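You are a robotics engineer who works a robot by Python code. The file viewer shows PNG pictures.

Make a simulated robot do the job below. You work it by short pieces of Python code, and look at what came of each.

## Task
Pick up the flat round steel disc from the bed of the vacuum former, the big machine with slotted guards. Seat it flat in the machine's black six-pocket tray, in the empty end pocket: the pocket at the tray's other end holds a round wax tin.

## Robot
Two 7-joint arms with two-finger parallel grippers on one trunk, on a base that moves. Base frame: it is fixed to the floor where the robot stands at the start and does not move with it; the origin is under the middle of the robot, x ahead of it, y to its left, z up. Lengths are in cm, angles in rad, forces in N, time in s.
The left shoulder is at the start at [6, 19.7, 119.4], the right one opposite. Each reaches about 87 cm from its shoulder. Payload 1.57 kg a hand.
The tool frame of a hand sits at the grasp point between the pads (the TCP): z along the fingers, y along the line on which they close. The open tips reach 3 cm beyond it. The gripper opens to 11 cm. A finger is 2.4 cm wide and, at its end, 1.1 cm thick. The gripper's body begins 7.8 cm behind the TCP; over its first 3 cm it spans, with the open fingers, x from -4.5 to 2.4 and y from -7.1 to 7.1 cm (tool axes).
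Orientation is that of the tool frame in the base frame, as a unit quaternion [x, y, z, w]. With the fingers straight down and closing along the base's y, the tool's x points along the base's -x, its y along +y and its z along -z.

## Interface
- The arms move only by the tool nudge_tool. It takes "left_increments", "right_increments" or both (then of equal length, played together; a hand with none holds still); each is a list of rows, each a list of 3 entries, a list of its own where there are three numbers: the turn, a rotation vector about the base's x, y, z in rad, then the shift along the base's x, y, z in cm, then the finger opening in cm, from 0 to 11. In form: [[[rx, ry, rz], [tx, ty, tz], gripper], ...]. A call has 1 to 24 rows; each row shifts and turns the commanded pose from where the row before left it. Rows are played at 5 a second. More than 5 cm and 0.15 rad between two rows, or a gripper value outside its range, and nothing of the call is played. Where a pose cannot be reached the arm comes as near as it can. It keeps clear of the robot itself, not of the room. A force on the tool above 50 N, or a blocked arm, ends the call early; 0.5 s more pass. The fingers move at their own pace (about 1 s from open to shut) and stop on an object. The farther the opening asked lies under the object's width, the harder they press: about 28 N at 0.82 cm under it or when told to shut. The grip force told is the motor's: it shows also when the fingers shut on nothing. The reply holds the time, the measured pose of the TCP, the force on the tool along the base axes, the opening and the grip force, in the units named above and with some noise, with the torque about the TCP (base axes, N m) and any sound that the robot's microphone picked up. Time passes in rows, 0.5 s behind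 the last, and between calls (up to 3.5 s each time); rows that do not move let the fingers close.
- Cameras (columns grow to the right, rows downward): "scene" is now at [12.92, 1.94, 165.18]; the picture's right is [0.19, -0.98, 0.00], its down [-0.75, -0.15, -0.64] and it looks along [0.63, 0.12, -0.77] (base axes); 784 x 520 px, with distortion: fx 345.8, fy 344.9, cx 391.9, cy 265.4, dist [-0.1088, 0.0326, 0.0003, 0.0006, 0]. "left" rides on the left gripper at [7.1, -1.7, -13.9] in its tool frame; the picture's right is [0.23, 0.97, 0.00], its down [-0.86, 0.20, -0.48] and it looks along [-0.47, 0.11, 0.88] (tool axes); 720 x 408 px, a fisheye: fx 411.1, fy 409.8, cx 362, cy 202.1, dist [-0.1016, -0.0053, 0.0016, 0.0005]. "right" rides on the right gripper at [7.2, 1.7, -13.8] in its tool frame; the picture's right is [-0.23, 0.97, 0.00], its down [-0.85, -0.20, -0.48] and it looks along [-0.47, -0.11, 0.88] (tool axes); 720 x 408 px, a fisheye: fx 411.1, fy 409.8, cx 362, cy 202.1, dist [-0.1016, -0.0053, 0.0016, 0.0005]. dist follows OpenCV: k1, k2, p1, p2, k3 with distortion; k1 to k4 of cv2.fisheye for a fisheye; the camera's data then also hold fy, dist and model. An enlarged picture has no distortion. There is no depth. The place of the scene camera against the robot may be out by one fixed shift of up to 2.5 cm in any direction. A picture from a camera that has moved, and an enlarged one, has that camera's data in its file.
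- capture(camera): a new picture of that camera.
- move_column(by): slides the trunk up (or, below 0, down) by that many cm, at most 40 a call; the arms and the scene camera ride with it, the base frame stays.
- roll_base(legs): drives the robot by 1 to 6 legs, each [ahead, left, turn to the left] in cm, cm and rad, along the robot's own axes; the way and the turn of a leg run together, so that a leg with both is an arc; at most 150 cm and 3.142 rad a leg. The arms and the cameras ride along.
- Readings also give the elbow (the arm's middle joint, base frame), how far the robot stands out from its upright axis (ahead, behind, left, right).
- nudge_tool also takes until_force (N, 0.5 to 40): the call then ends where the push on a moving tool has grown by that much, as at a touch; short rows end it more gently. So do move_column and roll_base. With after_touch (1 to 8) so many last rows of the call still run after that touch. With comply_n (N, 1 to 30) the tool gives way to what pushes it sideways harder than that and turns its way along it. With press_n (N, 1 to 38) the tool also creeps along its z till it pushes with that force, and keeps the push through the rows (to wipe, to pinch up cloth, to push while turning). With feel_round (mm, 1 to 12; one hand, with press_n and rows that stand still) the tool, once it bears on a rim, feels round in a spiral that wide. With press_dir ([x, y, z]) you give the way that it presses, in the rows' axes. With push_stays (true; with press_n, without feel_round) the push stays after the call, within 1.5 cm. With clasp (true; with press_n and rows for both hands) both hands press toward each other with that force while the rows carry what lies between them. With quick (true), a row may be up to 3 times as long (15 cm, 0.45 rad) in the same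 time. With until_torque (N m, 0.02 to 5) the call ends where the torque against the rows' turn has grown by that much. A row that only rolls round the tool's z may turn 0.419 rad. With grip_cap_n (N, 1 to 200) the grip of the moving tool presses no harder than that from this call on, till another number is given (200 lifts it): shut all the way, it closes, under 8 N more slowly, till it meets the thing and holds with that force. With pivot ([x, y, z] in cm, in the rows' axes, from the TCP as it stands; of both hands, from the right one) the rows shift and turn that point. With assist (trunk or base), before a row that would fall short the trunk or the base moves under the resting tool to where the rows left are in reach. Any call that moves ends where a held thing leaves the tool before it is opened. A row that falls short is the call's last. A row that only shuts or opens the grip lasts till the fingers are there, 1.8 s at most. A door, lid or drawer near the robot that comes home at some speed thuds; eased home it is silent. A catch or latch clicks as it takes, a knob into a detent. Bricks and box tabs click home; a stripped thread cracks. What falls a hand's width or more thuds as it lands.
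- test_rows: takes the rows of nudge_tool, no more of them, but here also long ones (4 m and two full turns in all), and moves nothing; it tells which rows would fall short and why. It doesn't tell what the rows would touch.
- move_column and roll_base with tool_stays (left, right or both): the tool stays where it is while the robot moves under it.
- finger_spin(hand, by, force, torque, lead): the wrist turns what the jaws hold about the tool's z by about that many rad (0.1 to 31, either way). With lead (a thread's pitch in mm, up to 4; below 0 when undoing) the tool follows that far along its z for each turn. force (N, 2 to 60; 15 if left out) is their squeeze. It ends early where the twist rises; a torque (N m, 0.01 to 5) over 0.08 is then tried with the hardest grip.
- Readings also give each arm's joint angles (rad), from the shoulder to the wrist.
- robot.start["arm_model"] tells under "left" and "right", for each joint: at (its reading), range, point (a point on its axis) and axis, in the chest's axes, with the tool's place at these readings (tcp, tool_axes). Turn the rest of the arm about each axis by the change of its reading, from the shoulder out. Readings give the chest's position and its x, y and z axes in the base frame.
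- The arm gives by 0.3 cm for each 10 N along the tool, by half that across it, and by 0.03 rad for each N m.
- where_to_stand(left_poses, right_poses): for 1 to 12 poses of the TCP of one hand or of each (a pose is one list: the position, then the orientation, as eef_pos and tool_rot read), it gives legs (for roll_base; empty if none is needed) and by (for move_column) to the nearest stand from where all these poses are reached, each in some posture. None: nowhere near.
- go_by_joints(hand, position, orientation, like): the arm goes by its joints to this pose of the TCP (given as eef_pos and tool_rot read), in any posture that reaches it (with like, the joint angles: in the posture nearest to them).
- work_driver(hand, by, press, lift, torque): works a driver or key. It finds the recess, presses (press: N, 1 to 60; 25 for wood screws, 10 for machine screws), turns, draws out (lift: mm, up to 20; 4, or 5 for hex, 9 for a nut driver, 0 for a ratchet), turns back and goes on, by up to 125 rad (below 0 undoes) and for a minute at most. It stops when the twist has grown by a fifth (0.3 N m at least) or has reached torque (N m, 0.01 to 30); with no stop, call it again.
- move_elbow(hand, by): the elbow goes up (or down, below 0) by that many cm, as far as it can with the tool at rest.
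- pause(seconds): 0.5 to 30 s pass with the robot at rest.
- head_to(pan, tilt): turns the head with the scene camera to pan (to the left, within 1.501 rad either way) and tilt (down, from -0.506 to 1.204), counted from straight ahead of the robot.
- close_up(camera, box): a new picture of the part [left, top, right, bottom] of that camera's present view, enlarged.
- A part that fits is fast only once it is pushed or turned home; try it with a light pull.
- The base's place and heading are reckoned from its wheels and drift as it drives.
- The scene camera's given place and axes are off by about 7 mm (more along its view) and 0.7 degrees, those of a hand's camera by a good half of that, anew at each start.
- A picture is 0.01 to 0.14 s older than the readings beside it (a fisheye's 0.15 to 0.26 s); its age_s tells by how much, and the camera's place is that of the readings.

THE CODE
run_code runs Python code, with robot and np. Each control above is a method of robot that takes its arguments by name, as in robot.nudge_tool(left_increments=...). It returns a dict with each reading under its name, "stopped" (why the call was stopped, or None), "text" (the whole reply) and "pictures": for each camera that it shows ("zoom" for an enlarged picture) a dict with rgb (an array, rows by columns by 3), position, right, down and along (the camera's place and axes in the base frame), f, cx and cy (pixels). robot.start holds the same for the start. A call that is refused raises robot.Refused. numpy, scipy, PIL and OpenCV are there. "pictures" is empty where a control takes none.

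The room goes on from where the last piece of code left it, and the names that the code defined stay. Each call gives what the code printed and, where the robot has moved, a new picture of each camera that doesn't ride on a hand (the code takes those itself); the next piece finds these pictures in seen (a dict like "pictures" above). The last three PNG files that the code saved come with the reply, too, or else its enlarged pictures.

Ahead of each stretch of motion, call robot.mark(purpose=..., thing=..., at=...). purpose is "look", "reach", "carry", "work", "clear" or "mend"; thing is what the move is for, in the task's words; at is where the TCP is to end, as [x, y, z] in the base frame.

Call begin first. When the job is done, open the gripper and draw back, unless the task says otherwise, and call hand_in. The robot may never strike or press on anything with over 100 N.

Request:
begin()

```text
The code runs in /workdir/runs/start0.
time: 0.0
left_eef_pos: [42.49, 21.92, 112.49]
left_tool_rot: [0.0, 1.0, 0.0, 0.001]
left_contact_force: [0.8, -0.6, 0.1]
left_ft_torque: [-0.01, -0.02, -0.02]
left_gripper_width: 11.03
left_finger_force: 0.1
left_joint angles: [0.038, 0.143, -0.023, 1.96, 0.003, 1.038, -0.065]
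left_elbow: [13.58, 20.06, 149.52]
right_eef_pos: [35.66, -13.15, 116.09]
right_tool_rot: [0.0, 1.0, 0.001, -0.001]
right_contact_force: [0.3, 0.2, -0.8]
right_ft_torque: [-0.01, -0.03, 0.03]
right_gripper_width: 10.99
right_finger_force: 0.1
right_joint angles: [-0.094, -0.089, 0.115, 2.103, 0.012, 1.127, 0.202]
right_elbow: [6.85, -19.17, 150.76]
trunk travel left (down, up): [-68.9, 30.1]
robot x, y, heading: [0.41, -0.3, -0.006]
stands out: [47.0, 29.0, 29.1, 27.0]
chest position: [0.17, -0.11, 119.29]
chest axes: [[1.0, 0.0, -0.0015], [0.0, 1.0, -0.0002], [0.0015, 0.0002, 1.0]]
head pan, tilt: [0.194, 0.869]
at 0 s; pictures: scene
```

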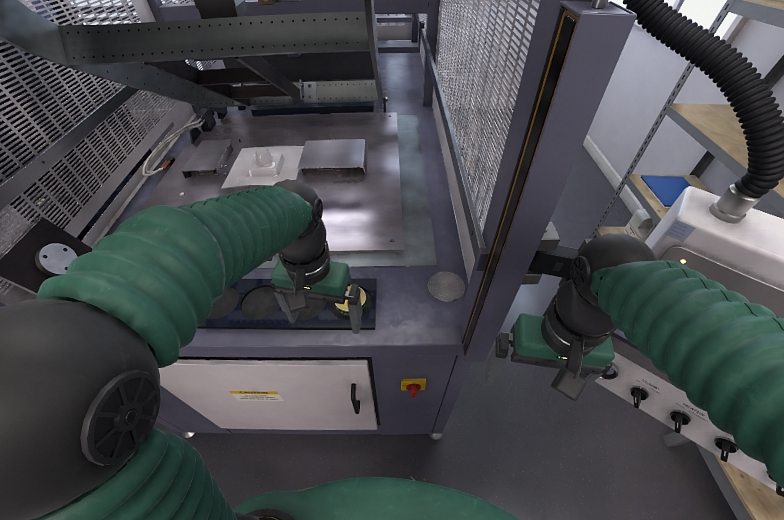

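```python
from PIL import Image
import json
print(robot.start.keys())
print(robot.start['arm_model'])
def save(p,name,scale=1):
    im=Image.fromarray(p['rgb'])
    if scale!=1: im=im.resize((int(im.width*scale),int(im.height*scale)),Image.LANCZOS)
    im.save(name)
def info(p): return {k:v for k,v in p.items() if k!='rgb'}
S0=robot.capture(camera='scene')['pictures']['scene']; print(info(S0))
L0=robot.capture(camera='left')['pictures']['left']; print(info(L0))
R0=robot.capture(camera='right')['pictures']['right']; print(info(R0))
save(L0,'l0.png',1.6); save(R0,'r0.png',1.6); save(S0,'s0.png',2)
```

```text
dict_keys(['stopped', 'text', 'time', 'left_eef_pos', 'left_tool_rot', 'left_contact_force', 'left_ft_torque', 'left_gripper_width', 'left_finger_force', 'left_joint angles', 'left_elbow', 'right_eef_pos', 'right_tool_rot', 'right_contact_force', 'right_ft_torque', 'right_gripper_width', 'right_finger_force', 'right_joint angles', 'right_elbow', 'trunk travel left (down, up)', 'robot x, y, heading', 'stands out', 'chest position', 'chest axes', 'head pan, tilt', 'pictures', 'arm_model'])
{'left': {'at': [0.0391, 0.14294, -0.02356, 1.95966, 0.00384, 1.03812, -0.06423], 'range': [[-2.25147, 2.25147], [-0.31416, 2.70526], [-2.56563, 2.56563], [0.03491, 2.56563], [-2.86234, 2.86234], [-2.00713, 2.00713], [-3.00197, 3.00197]], 'point': [[5.84, 19.69, -9.89], [5.82, 19.69, 0.11], [7.14, 19.74, 9.34], [13.71, 20.08, 30.36], [24.02, 20.73, 28.41], [42.13, 21.89, 17.77], [42.15, 21.9, 10.77]], 'axis': [[-0.0015, -0.0002, 1.0], [-0.039, 0.9992, 0.0002], [-0.141, -0.0053, -0.99], [-0.0623, 0.9981, 0.0035], [-0.8608, -0.0555, 0.5059], [-0.0642, 0.9979, 0.0002], [-0.0023, -0.0004, 1.0]], 'slides': [False, False, False, False, False, False, False], 'tcp': [42.19, 21.9, -6.53], 'tool_axes':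 [[-1.0, 0.0, -0.0023], [0.0, 1.0, 0.0004], [0.0023, 0.0004, -1.0]]}, 'right': {'at': [-0.09407, -0.08954, 0.11502, 2.10312, 0.01292, 1.12678, 0.20281], 'range': [[-2.25147, 2.25147], [-0.31416, 2.70526], [-2.56563, 2.56563], [0.03491, 2.56563], [-2.86234, 2.86234], [-2.00713, 2.00713], [-3.00197, 3.00197]], 'point': [[5.84, -19.75, -9.9], [5.82, -19.75, 0.1], [4.98, -19.83, 9.38], [6.47, -19.28, 31.35], [16.72, -17.12, 30.33], [35.34, -13.28, 21.33], [35.35, -13.27, 14.33]], 'axis': [[0.0015, 0.0002, -1.0], [-0.0939, 0.9956, 0.0001], [-0.0904, -0.0086, 0.9959], [-0.207, 0.9783, -0.0103], [0.8853, 0.1828, -0.4277], [-0.2016, 0.9795, 0.0013], [0.0018, 0.0017, -1.0]], 'slides': [False, False, False, False, False, False, False], 'tcp': [35.38, -13.24, -2.97], 'tool_axes': [[-1.0, -0.0002, -0.0018], [-0.0002, 1.0, 0.0017], [0.0018, 0.0017, -1.0]]}}
{'position': array([ 12.92,   1.94, 165.18]), 'right': array([ 0.1921, -0.9814,  0.    ]), 'down': array([-0.751 , -0.147 , -0.6437]), 'along': array([ 0.6317,  0.1237, -0.7653]), 'f': 345.8, 'cx': 391.9, 'cy': 265.4, 'fy': 344.9, 'dist': array([-0.1088,  0.0326,  0.0003,  0.0006,  0.    ]), 'model': 'radial', 'age_s': 0.036}
{'position': array([ 35.51,  20.27, 126.49]), 'right': array([-0.2282,  0.9736, -0.    ]), 'down': array([0.8552, 0.2004, 0.4778]), 'along': array([ 0.4652,  0.109 , -0.8784]), 'f': 411.1, 'cx': 362.0, 'cy': 202.1, 'fy': 409.8, 'dist': array([-0.1016, -0.0053,  0.0016,  0.0005]), 'model': 'fisheye', 'age_s': 0.187}
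{'position': array([ 28.65, -11.51, 129.89]), 'right': array([2.280e-01, 9.737e-01, 6.000e-04]), 'down': array([ 0.855 , -0.2005,  0.4784]), 'along': array([ 0.4659, -0.1085, -0.8781]), 'f': 411.1, 'cx': 362.0, 'cy': 202.1, 'fy': 409.8, 'dist': array([-0.1016, -0.0053,  0.0016,  0.0005]), 'model': 'fisheye', 'age_s': 0.233}
at 0 s; pictures: l0.png, r0.png, s0.png
```

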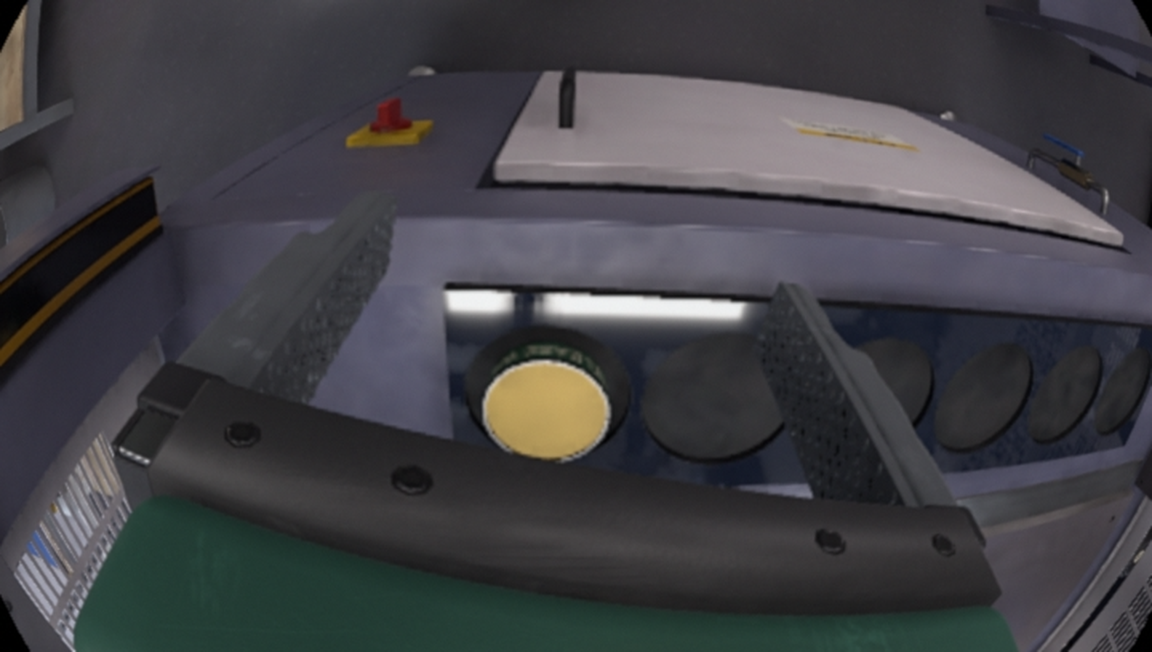

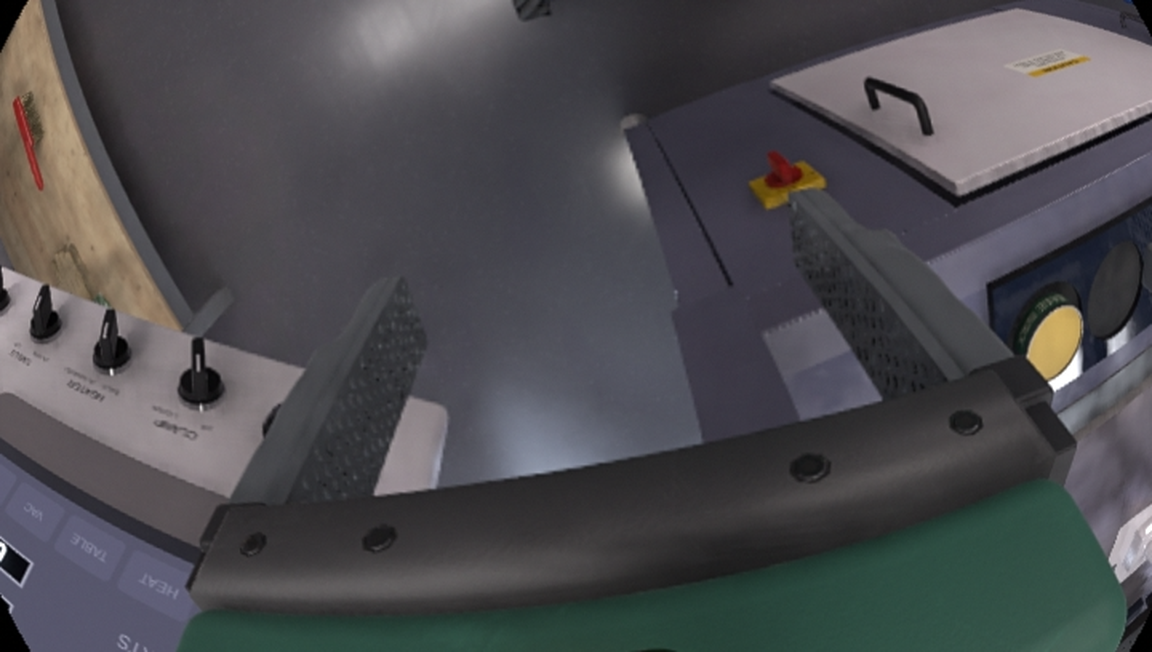

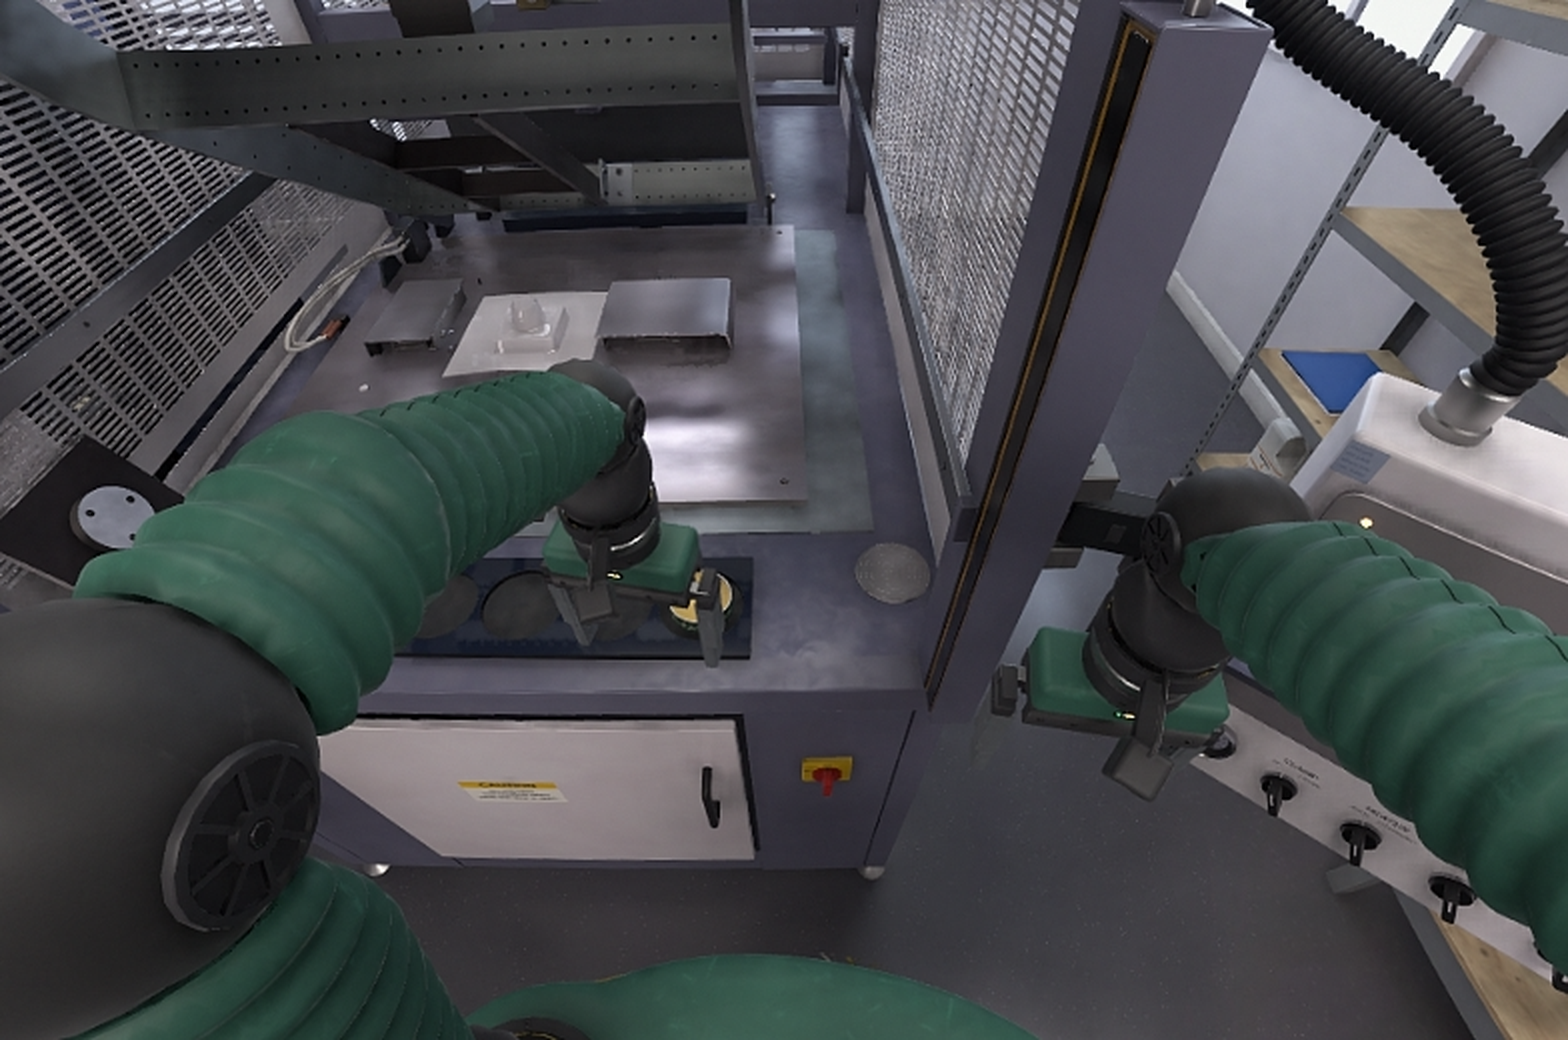

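```python
Z1=robot.close_up(camera='scene',box=[405,255,495,315])['pictures']['zoom']; print(info(Z1)); save(Z1,'z1.png',1.5)
Z2=robot.close_up(camera='scene',box=[310,230,520,370])['pictures']['zoom']; print(info(Z2)); save(Z2,'z2.png',1.5)
Z3=robot.close_up(camera='scene',box=[0,190,180,310])['pictures']['zoom']; print(info(Z3)); save(Z3,'z3.png',1.5)
print(Z1['rgb'].shape)
```

```text
{'position': array([ 12.92,   1.94, 165.18]), 'right': array([ 0.1921, -0.9814,  0.    ]), 'down': array([-0.751 , -0.147 , -0.6437]), 'along': array([ 0.6317,  0.1237, -0.7653]), 'f': 2959.4, 'cx': -110.4, 'cy': 89.9, 'age_s': 0.036}
{'position': array([ 12.92,   1.94, 165.18]), 'right': array([ 0.1921, -0.9814,  0.    ]), 'down': array([-0.751 , -0.147 , -0.6437]), 'along': array([ 0.6317,  0.1237, -0.7653]), 'f': 1254.4, 'cx': 305.1, 'cy': 130.8, 'age_s': 0.036}
{'position': array([ 12.92,   1.94, 165.18]), 'right': array([ 0.1921, -0.9814,  0.    ]), 'down': array([-0.751 , -0.147 , -0.6437]), 'along': array([ 0.6317,  0.1237, -0.7653]), 'f': 1282.5, 'cx': 1602.8, 'cy': 324.0, 'age_s': 0.036}
(521, 784, 3)
at 0 s; pictures: z1.png, z2.png, z3.png
```

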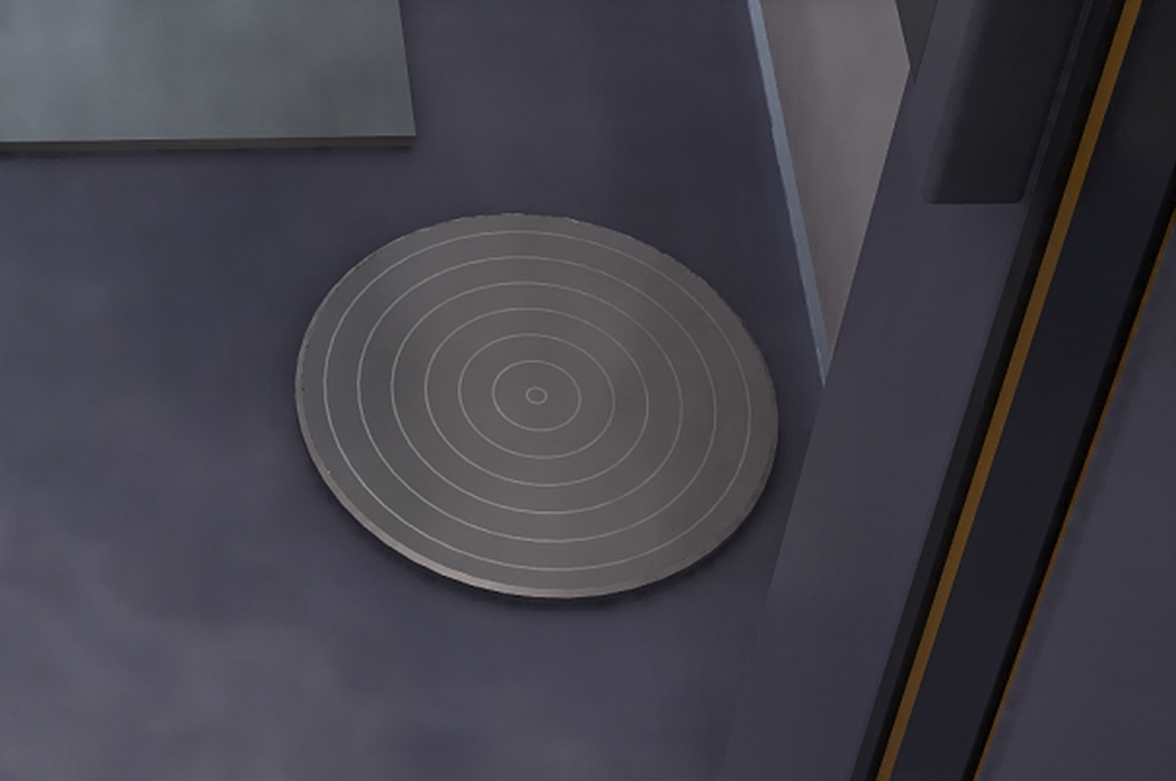

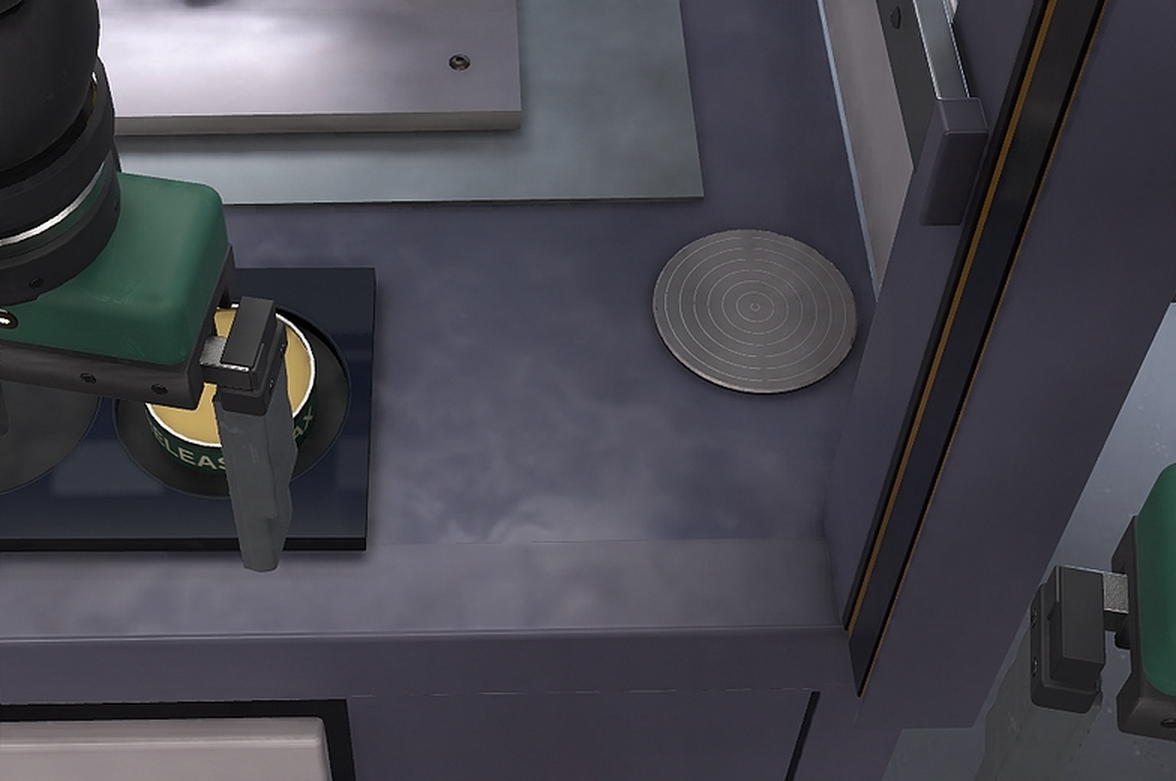

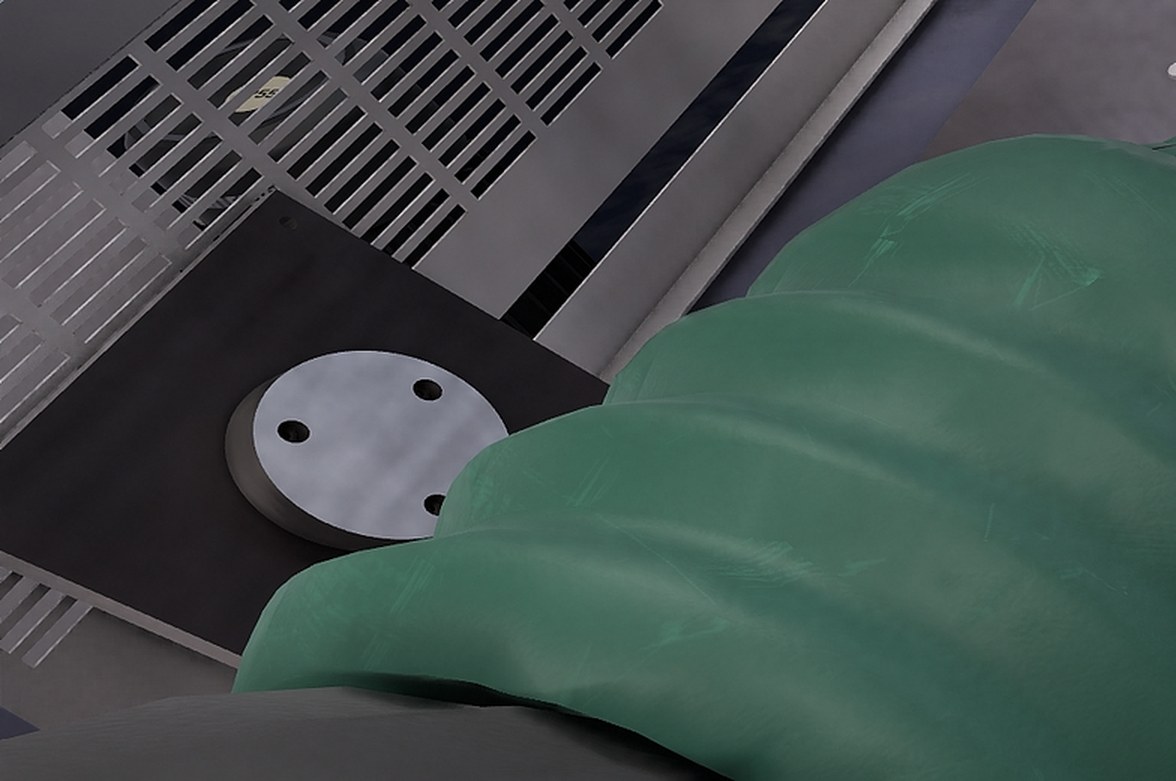

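```python
import cv2
def ray(p,u,v):
    f=p['f']; fy=p.get('fy',f)
    K=np.array([[f,0,p['cx']],[0,fy,p['cy']],[0,0,1.]])
    pt=np.array([[[u,v]]],float)
    m=p.get('model')
    if m=='fisheye': x,y=cv2.fisheye.undistortPoints(pt,K,np.array(p['dist'],float))[0,0]
    elif m=='radial': x,y=cv2.undistortPointsIter(pt,K,np.array(p['dist'],float),None,None,(3,100,1e-9))[0,0]
    else: x,y=(u-p['cx'])/f,(v-p['cy'])/fy
    d=x*np.array(p['right'])+y*np.array(p['down'])+np.array(p['along'])
    return np.array(p['position'],float),d/np.linalg.norm(d)
def proj(p,P):
    P=np.atleast_2d(np.array(P,float))-p['position']
    c=np.stack([P@p['right'],P@p['down'],P@p['along']],1)
    f=p['f']; fy=p.get('fy',f)
    K=np.array([[f,0,p['cx']],[0,fy,p['cy']],[0,0,1.]])
    m=p.get('model')
    if m=='fisheye': return cv2.fisheye.projectPoints(c[None],np.zeros(3),np.zeros(3),K,np.array(p['dist'],float))[0][0]
    return cv2.projectPoints(c,np.zeros(3),np.zeros(3),K,np.array(p['dist'],float) if m else None)[0][:,0]
def onz(p,u,v,z):
    o,d=ray(p,u,v); return o+d*(z-o[2])/d[2]
def tri(*obs):
    A=np.zeros((3,3));b=np.zeros(3);rs=[]
    for p,u,v in obs:
        o,d=ray(p,u,v); M=np.eye(3)-np.outer(d,d); A+=M;b+=M@o; rs.append((o,M))
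    X=np.linalg.solve(A,b)
    return X,[float(np.linalg.norm(M@(X-o))) for o,M in rs]
np.set_printoptions(precision=2,suppress=True)
ZL1=robot.close_up(camera='left',box=[250,150,470,310])['pictures']['zoom']; print(info(ZL1),ZL1['rgb'].shape); save(ZL1,'z1.png',1.5)
ZL2=robot.close_up(camera='left',box=[540,170,720,320])['pictures']['zoom']; print(info(ZL2),ZL2['rgb'].shape); save(ZL2,'z2.png',1.5)
ZR1=robot.close_up(camera='right',box=[540,100,720,280])['pictures']['zoom']; print(info(ZR1),ZR1['rgb'].shape); save(ZR1,'z3.png',1.5)
```

```text
{'position': array([ 35.51,  20.27, 126.49]), 'right': array([-0.23,  0.97, -0.  ]), 'down': array([0.86, 0.2 , 0.48]), 'along': array([ 0.47,  0.11, -0.88]), 'f': 1260.0, 'cx': 366.9, 'cy': 265.9, 'age_s': 0.187} (720, 720, 3)
{'position': array([ 35.51,  20.27, 126.49]), 'right': array([-0.23,  0.97, -0.  ]), 'down': array([0.86, 0.2 , 0.48]), 'along': array([ 0.47,  0.11, -0.88]), 'f': 645.4, 'cx': -306.4, 'cy': 232.6, 'age_s': 0.187} (720, 720, 3)
{'position': array([ 28.65, -11.51, 129.89]), 'right': array([0.23, 0.97, 0.  ]), 'down': array([ 0.85, -0.2 ,  0.48]), 'along': array([ 0.47, -0.11, -0.88]), 'f': 668.7, 'cx': -316.5, 'cy': 398.4, 'age_s': 0.233} (720, 720, 3)
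at 0 s; pictures: z1.png, z2.png, z3.png
```

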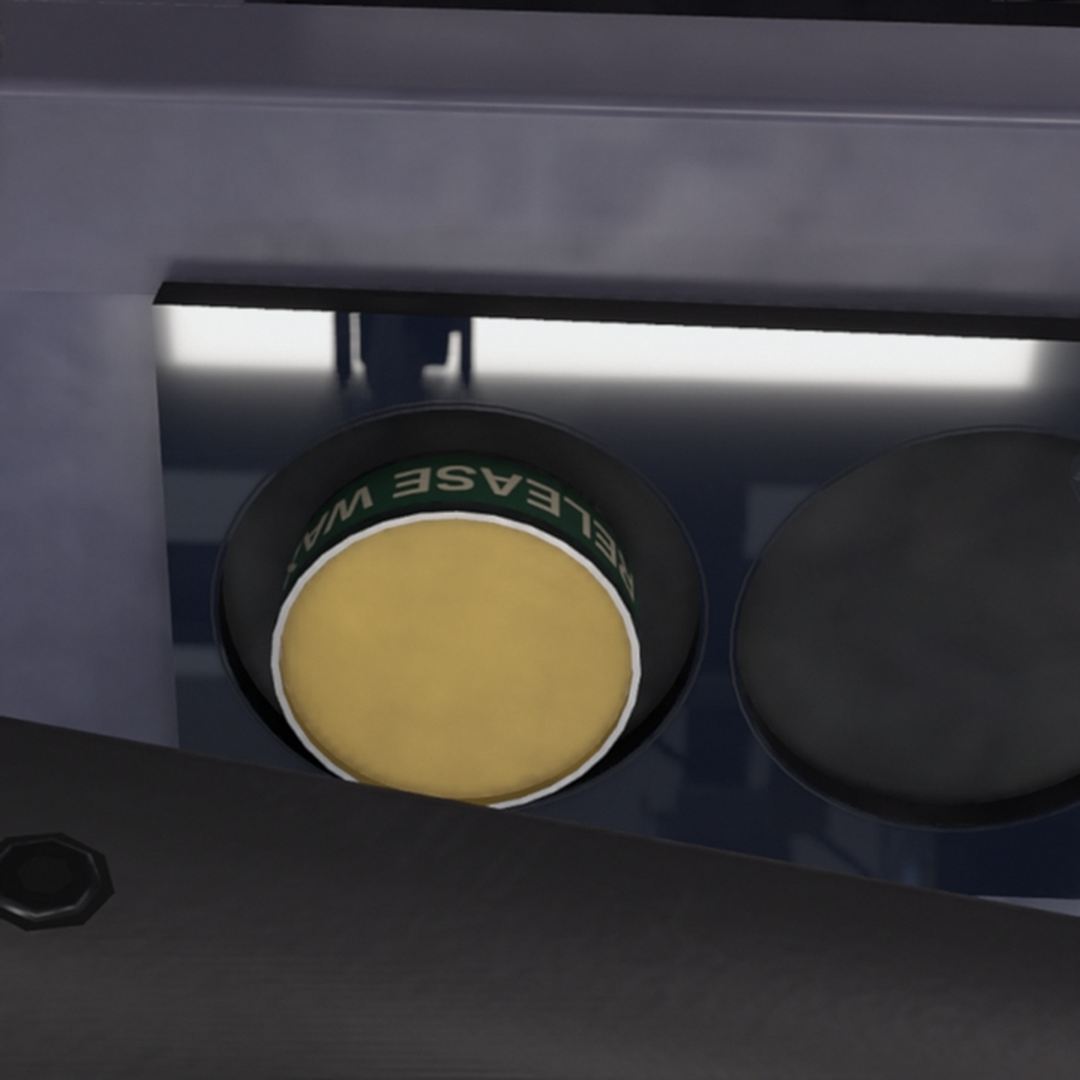

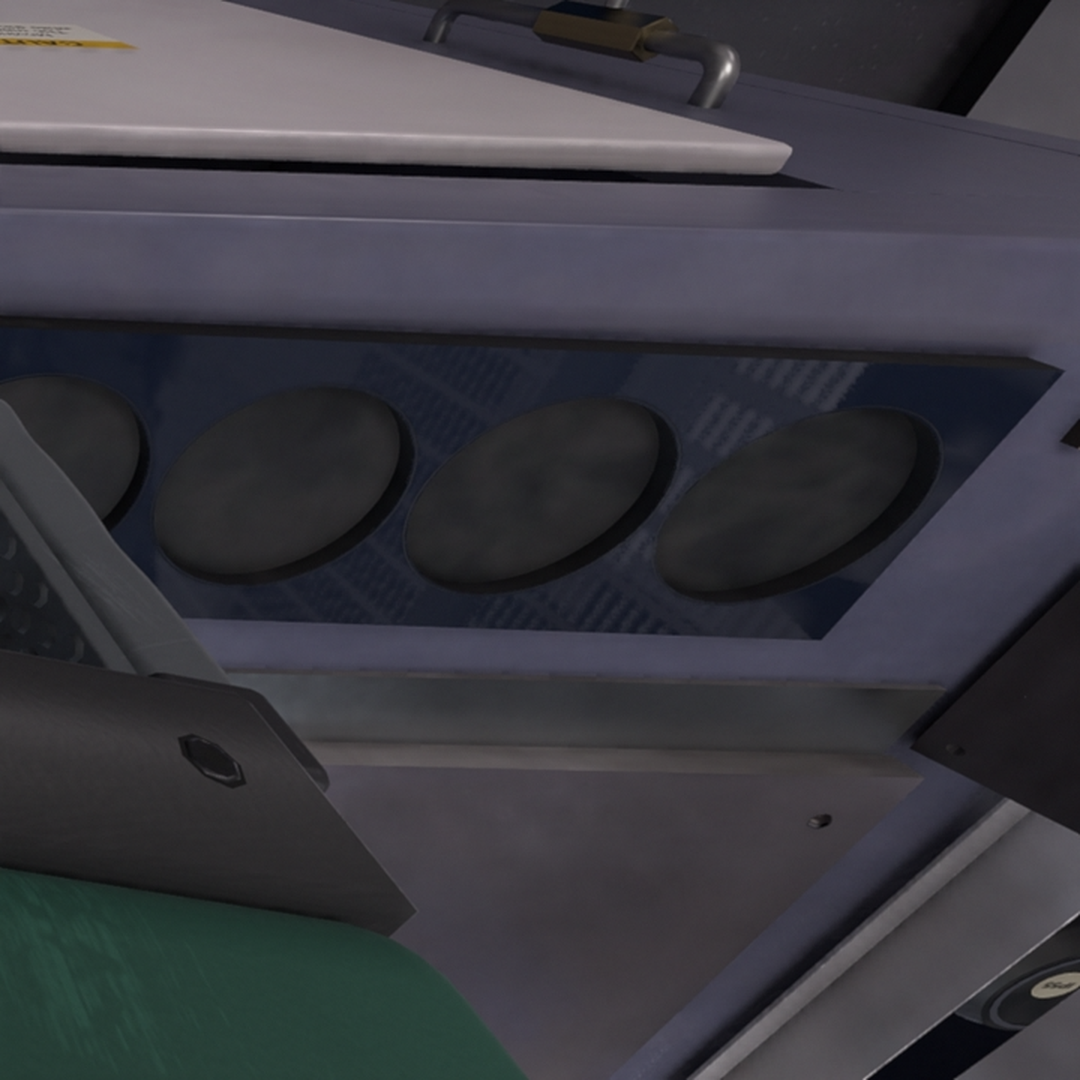

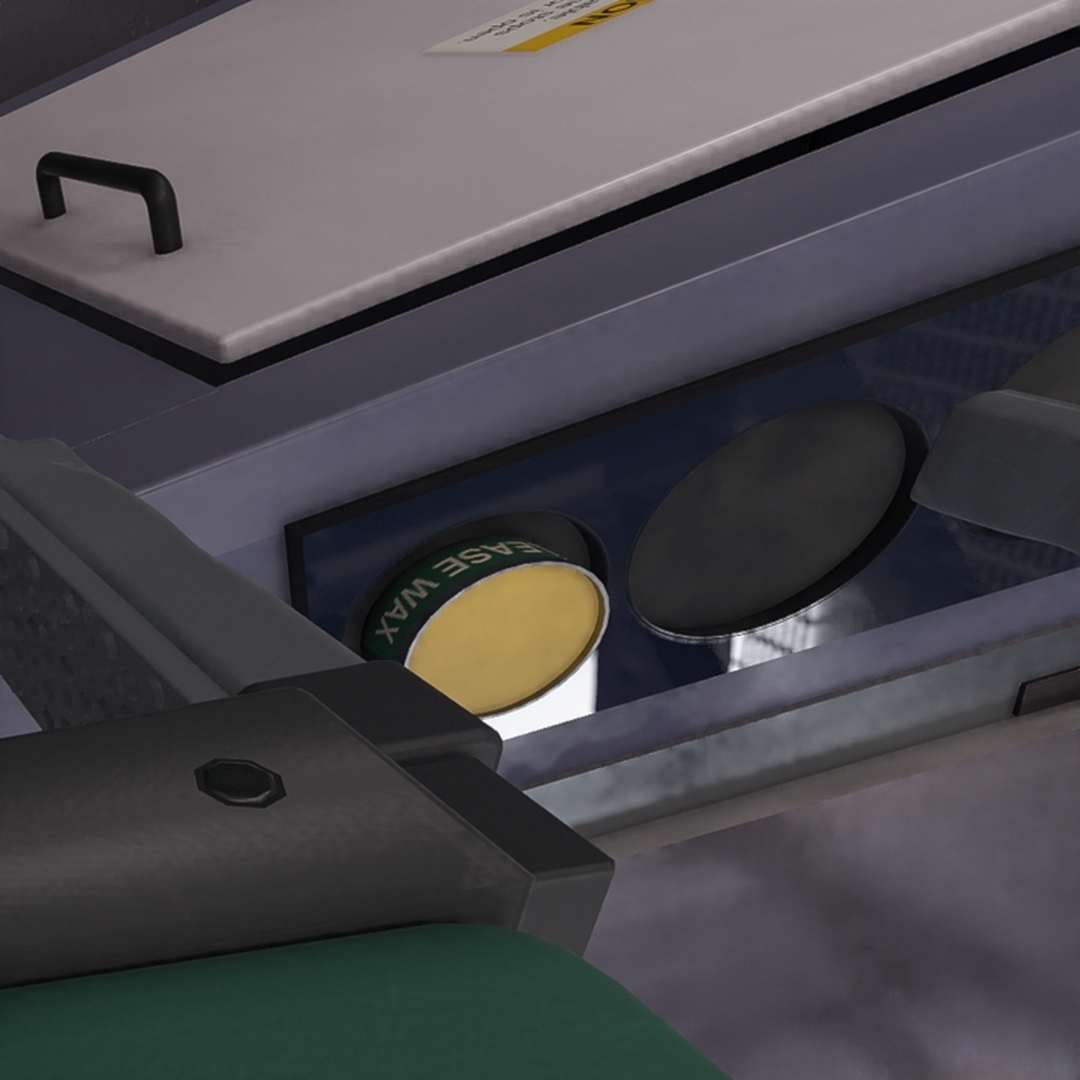

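```python
def o(p,u,v,s=1.5): return (p,(u+.5)/s-.5,(v+.5)/s-.5)
a=o(ZL1,153,304); b=o(ZR1,299,534); c=o(Z2,367,537)
print('LR',tri(a,b)); print('LS',tri(a,c)); print('RS',tri(b,c)); print('all',tri(a,b,c))
a=o(ZL1,163,283); b=o(ZR1,284,526); c=o(Z2,366,550)
print('bottom LR',tri(a,b)); print('LS',tri(a,c)); print('RS',tri(b,c)); print('all',tri(a,b,c))
for z in (92,93,94,95,96):
    print(z)
    print(' disc',onz(*o(Z1,536,395),z), np.linalg.norm(onz(*o(Z1,295,385),z)-onz(*o(Z1,778,420),z)))
    print(' tray',onz(*o(ZL1,153,304),z),onz(*o(ZL2,1063,371),z),onz(*o(ZL2,822,639),z), 'S',onz(*o(Z2,367,537),z),onz(*o(Z2,375,267),z))
```

```text
LR (array([53.6 , 16.19, 91.53]), [0.11563028877913963, 0.11563028877912433])
LS (array([57.75, 15.26, 83.87]), [0.02833056650034034, 0.02833056650034333])
RS (array([51.17, 13.38, 95.43]), [0.20216921669329874, 0.20216921669329382])
all (array([53.41, 15.34, 91.81]), [0.8774673238565185, 0.5804168047190891, 1.3611046089431207])
bottom LR (array([53.62, 16.21, 90.55]), [0.06875210512951986, 0.0687521051295341])
LS (array([57.61, 15.32, 82.85]), [0.010560468354055724, 0.01056046835406606])
RS (array([51.18, 13.43, 94.5 ]), [0.10973809514625149, 0.10973809514623417])
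all (array([53.4 , 15.38, 90.82]), [0.8629619129338784, 0.5487716936491887, 1.3346104916508914])
92
 disc [69.25 -1.7  92.  ] 9.852613144930189
 tray [53.48 16.22 92.  ] [40.51 85.64 92.  ] [55.17 88.64 92.  ] S [53.29 13.93 92.  ] [68.08 16.9  92.  ]
93
 disc [68.48 -1.65 93.  ] 9.717977819090752
 tray [52.96 16.34 93.  ] [40.36 83.75 93.  ] [54.6  86.66 93.  ] S [52.74 13.77 93.  ] [67.33 16.7  93.  ]
94
 disc [67.71 -1.6  94.  ] 9.58334249325131
 tray [52.44 16.46 94.  ] [40.22 81.85 94.  ] [54.03 84.67 94.  ] S [52.19 13.6  94.  ] [66.58 16.5  94.  ]
95
 disc [66.94 -1.55 95.  ] 9.448707167411872
 tray [51.92 16.57 95.  ] [40.07 79.96 95.  ] [53.46 82.69 95.  ] S [51.64 13.44 95.  ] [65.82 16.29 95.  ]
96
 disc [66.17 -1.5  96.  ] 9.314071841572433
 tray [51.4  16.69 96.  ] [39.93 78.06 96.  ] [52.89 80.71 96.  ] S [51.09 13.28 96.  ] [65.07 16.09 96.  ]
at 0 s; pictures: none, as the robot has not moved
```

```python
Z4=robot.close_up(camera='scene',box=[380,0,680,200])['pictures']['zoom']; save(Z4,'z1.png',1.5)
Z5=robot.close_up(camera='scene',box=[380,170,680,370])['pictures']['zoom']; save(Z5,'z2.png',1.5)
Z6=robot.close_up(camera='scene',box=[0,0,420,280])['pictures']['zoom']; save(Z6,'z3.png',1.5)
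```

```text
at 0 s; pictures: z1.png, z2.png, z3.png
```

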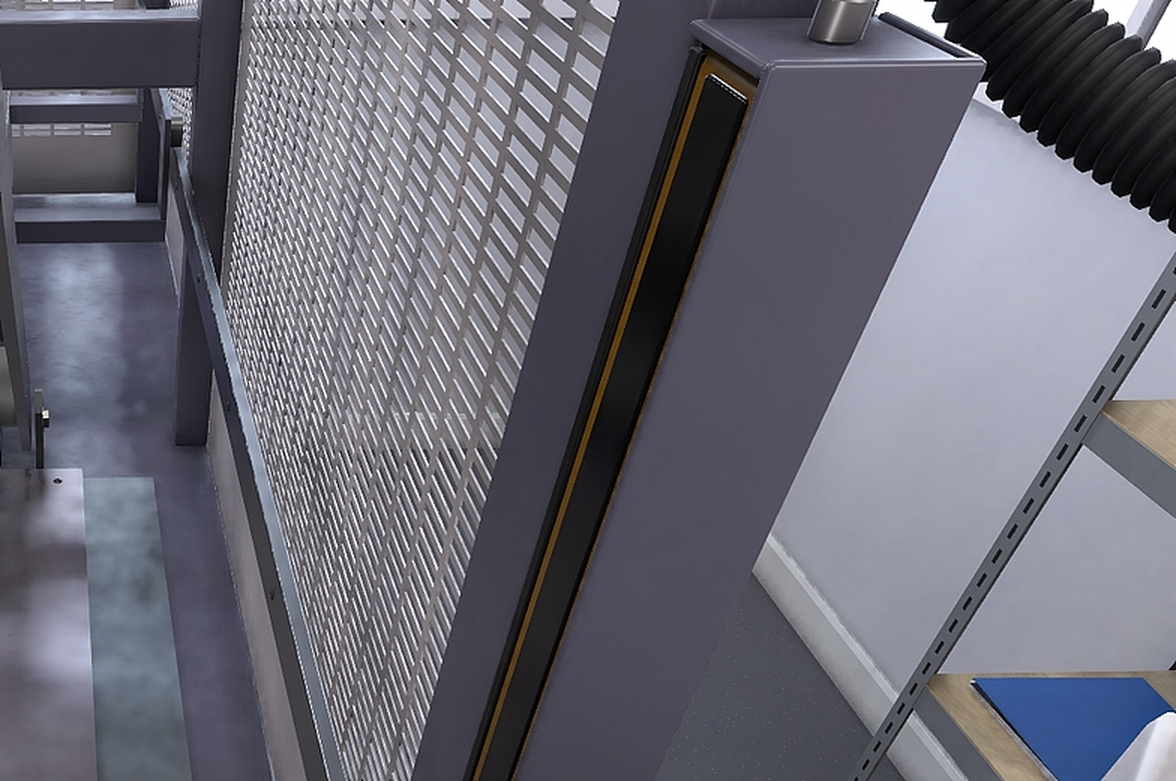

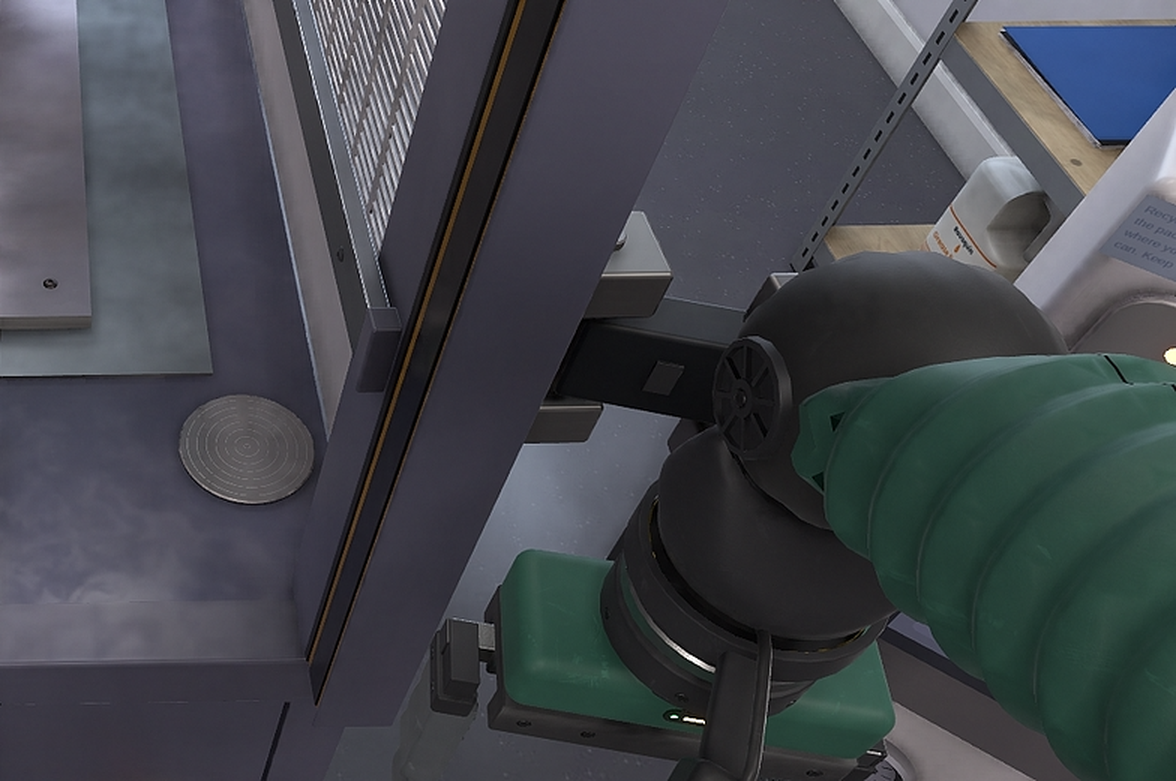

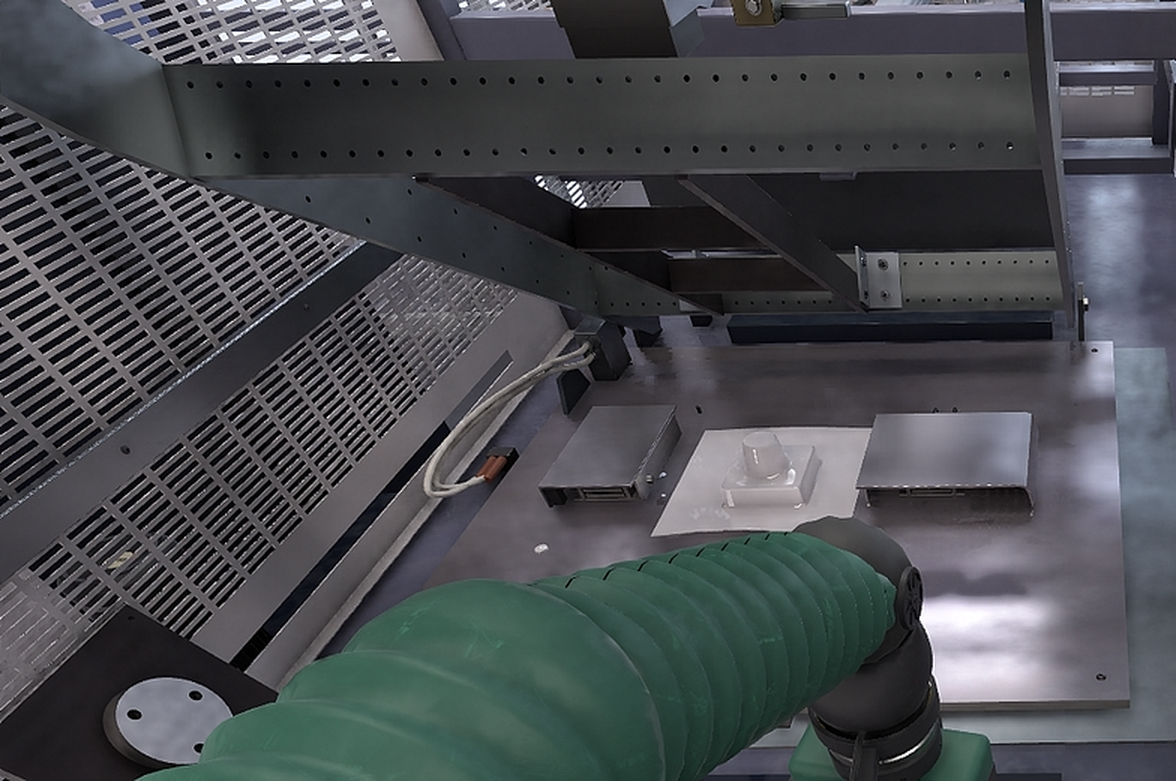

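```python
zb=90.5
A=onz(*o(ZL1,153,304),91.5); B=onz(*o(ZL2,1063,371),91.5); C=onz(*o(ZL2,822,639),91.5)
print(A,B,C,np.linalg.norm(B-A),np.linalg.norm(C-B))
th=np.arctan2(-(B-A)[0],(B-A)[1]); print('th',th, np.arctan2((C-B)[1],(C-B)[0]))
Xm=np.array([np.cos(th),np.sin(th),0]);Ym=np.array([-np.sin(th),np.cos(th),0])
As=onz(*o(Z2,367,537),91.5); sh=A-As; print('shift',sh)
e1=onz(*o(Z2,0,641),zb); e2=onz(*o(Z2,845,626),zb); ths=np.arctan2(-(e1-e2)[0],(e1-e2)[1]); print('ths',ths)
Xs=np.array([np.cos(ths),np.sin(ths),0]);Ys=np.array([-np.sin(ths),np.cos(ths),0])
def ms(P): d=P-As; return np.array([d@Xs,d@Ys,P[2]])
def mm(P): d=P-A; return np.array([d@Xm,d@Ym,P[2]])
print('cam',ms(S0['position']))
for n,pt,z in [('disc',o(Z1,536,395),91),('front edge',o(Z2,845,626),zb),('post foot',o(Z2,826,538),zb),('post foot back',o(Z1,722,781),zb),('guard foot',o(Z1,822,385),zb),('guard foot2',o(Z1,748,0),zb),('sheet corner',o(Z1,414,146),zb),('plate corner',o(Z2,520,128),91),('tray back',o(Z2,375,267),91.5),('far post',o(Z4,175,446),zb),('far post r',o(Z4,207,446),zb)]:
    print(n,ms(onz(*pt,z)),onz(*pt,z)+sh)
def ony(pt,ym):
    oo,d=ray(*pt); t=(ym-(oo-As)@Ys)/(d@Ys); return ms(oo+t*d)
for ym in (-24,-25,-26):
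    print(ym,'block bottom R',ony(o(Z1,1022,203),ym),'block topR',ony(o(Z2,987,132),ym),ony(o(Z2,980,97),ym),'post back edge',ony(o(Z4,619,0),ym),ony(o(Z1,826,380),ym),'curtain top',ony(o(Z4,768,66),ym),ony(o(Z4,693,22),ym))
# pockets
def circ(P):
    P=np.array(P)[:,:2]; M=np.c_[2*P,np.ones(len(P))]; s=np.linalg.lstsq(M,(P**2).sum(1),rcond=None)[0]; r=np.sqrt(s[2]+s[0]**2+s[1]**2); return s[:2],r,np.linalg.norm(P-s[:2],axis=1)-r
print('p1',circ([onz(*o(ZL1,u,v),91.5) for u,v in [(216,605),(452,404),(706,605),(300,457),(620,460),(650,735),(290,755)]]))
print('p6',circ([onz(*o(ZL2,u,v),91.5) for u,v in [(654,555),(715,602),(942,450),(880,406),(750,445),(850,557)]]))
print('disc',circ([onz(*o(Z1,u,v),91) for u,v in [(295,385),(778,420),(510,213),(560,598),(360,262),(700,280),(720,542),(370,530)]]))
```

```text
[53.74 16.16 91.5 ] [40.58 86.59 91.5 ] [55.46 89.63 91.5 ] 71.64719796201078 15.186411984679646
th 0.1847607122188309 0.20131689604660577
shift [0.17 2.15 0.  ]
ths 0.2127028219500962
cam [-42.28  -3.22 165.18]
disc [ 12.75 -18.88  91.  ] [70.19  0.4  91.  ]
front edge [ -4.22 -20.8   90.5 ] [54.   -5.06 90.5 ]
post foot [  0.12 -20.6   90.5 ] [58.21 -3.95 90.5 ]
post foot back [  3.66 -21.49  90.5 ] [61.85 -4.07 90.5 ]
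guard foot [ 13.26 -25.02  90.5 ] [71.99 -5.49 90.5 ]
guard foot2 [ 24.1  -25.11  90.5 ] [82.6 -3.3 90.5]
sheet corner [ 19.96 -17.14  90.5 ] [76.87  3.63 90.5 ]
plate corner [24.79 -7.82 91.  ] [79.62 13.75 91.  ]
tray back [15.19 -0.22 91.5 ] [68.63 19.16 91.5 ]
far post [119.83 -21.21  90.5 ] [175.35  20.73  90.5 ]
far post r [119.74 -25.55  90.5 ] [176.18  16.46  90.5 ]
-24 block bottom R [  4.28 -24.   107.58] block topR [  4.65 -24.   112.67] [  6.23 -24.   112.9 ] post back edge [ 12.12 -24.   155.81] [ 10.53 -24.    94.34] curtain top [ -0.41 -24.   156.5 ] [  5.44 -24.   156.41]
-25 block bottom R [  6.52 -25.   104.81] block topR [  6.91 -25.   110.14] [  8.57 -25.   110.39] post back edge [ 14.74 -25.   155.36] [ 13.07 -25.    90.93] curtain top [  1.61 -25.   156.08] [  7.74 -25.   155.99]
-26 block bottom R [  8.77 -26.   102.04] block topR [  9.17 -26.   107.61] [ 10.9  -26.   107.87] post back edge [ 17.36 -26.   154.91] [ 15.61 -26.    87.53] curtain top [  3.62 -26.   155.66] [ 10.04 -26.   155.57]
p1 (array([60.05, 23.92]), np.float64(5.503221158991706), array([-0.03,  0.08,  0.04, -0.08, -0.01, -0.08,  0.08]))
p6 (array([49.15, 81.58]), np.float64(5.4414246010241), array([ 0.03,  0.13,  0.13,  0.05, -0.14, -0.22]))
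disc (array([69.91, -1.75]), np.float64(4.968859997719023), array([ 0.02,  0.03,  0.01,  0.  , -0.01, -0.02, -0.02, -0.01]))
at 0 s; pictures: none, as the robot has not moved
```

```python
Z7=robot.close_up(camera='scene',box=[425,283,470,308])['pictures']['zoom']; print(info(Z7))
im=np.clip((Z7['rgb']/255.)**0.6*300,0,255).astype(np.uint8); Image.fromarray(im).resize((1176,781),Image.LANCZOS).save('z1.png')
ZR2=robot.close_up(camera='right',box=[290,0,560,270])['pictures']['zoom']; save(ZR2,'z2.png',1.5); print(info(ZR2))
ZL3=robot.close_up(camera='left',box=[130,100,290,260])['pictures']['zoom']; save(ZL3,'z3.png',1.5); print(info(ZL3))
print(onz(*o(R0,532,12,1.6),5))
```

```text
{'position': array([ 12.92,   1.94, 165.18]), 'right': array([ 0.19, -0.98,  0.  ]), 'down': array([-0.75, -0.15, -0.64]), 'along': array([ 0.63,  0.12, -0.77]), 'f': 4903.1, 'cx': -400.5, 'cy': -169.8, 'age_s': 0.036}
{'position': array([ 28.65, -11.51, 129.89]), 'right': array([0.23, 0.97, 0.  ]), 'down': array([ 0.85, -0.2 ,  0.48]), 'along': array([ 0.47, -0.11, -0.88]), 'f': 869.7, 'cx': 175.1, 'cy': 556.3, 'age_s': 0.233}
{'position': array([ 35.51,  20.27, 126.49]), 'right': array([-0.23,  0.97, -0.  ]), 'down': array([0.86, 0.2 , 0.48]), 'along': array([ 0.47,  0.11, -0.88]), 'f': 1412.4, 'cx': 971.1, 'cy': 455.5, 'age_s': 0.187}
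[ 27.91 -20.4    5.  ]
at 0 s; pictures: z1.png, z2.png, z3.png
```

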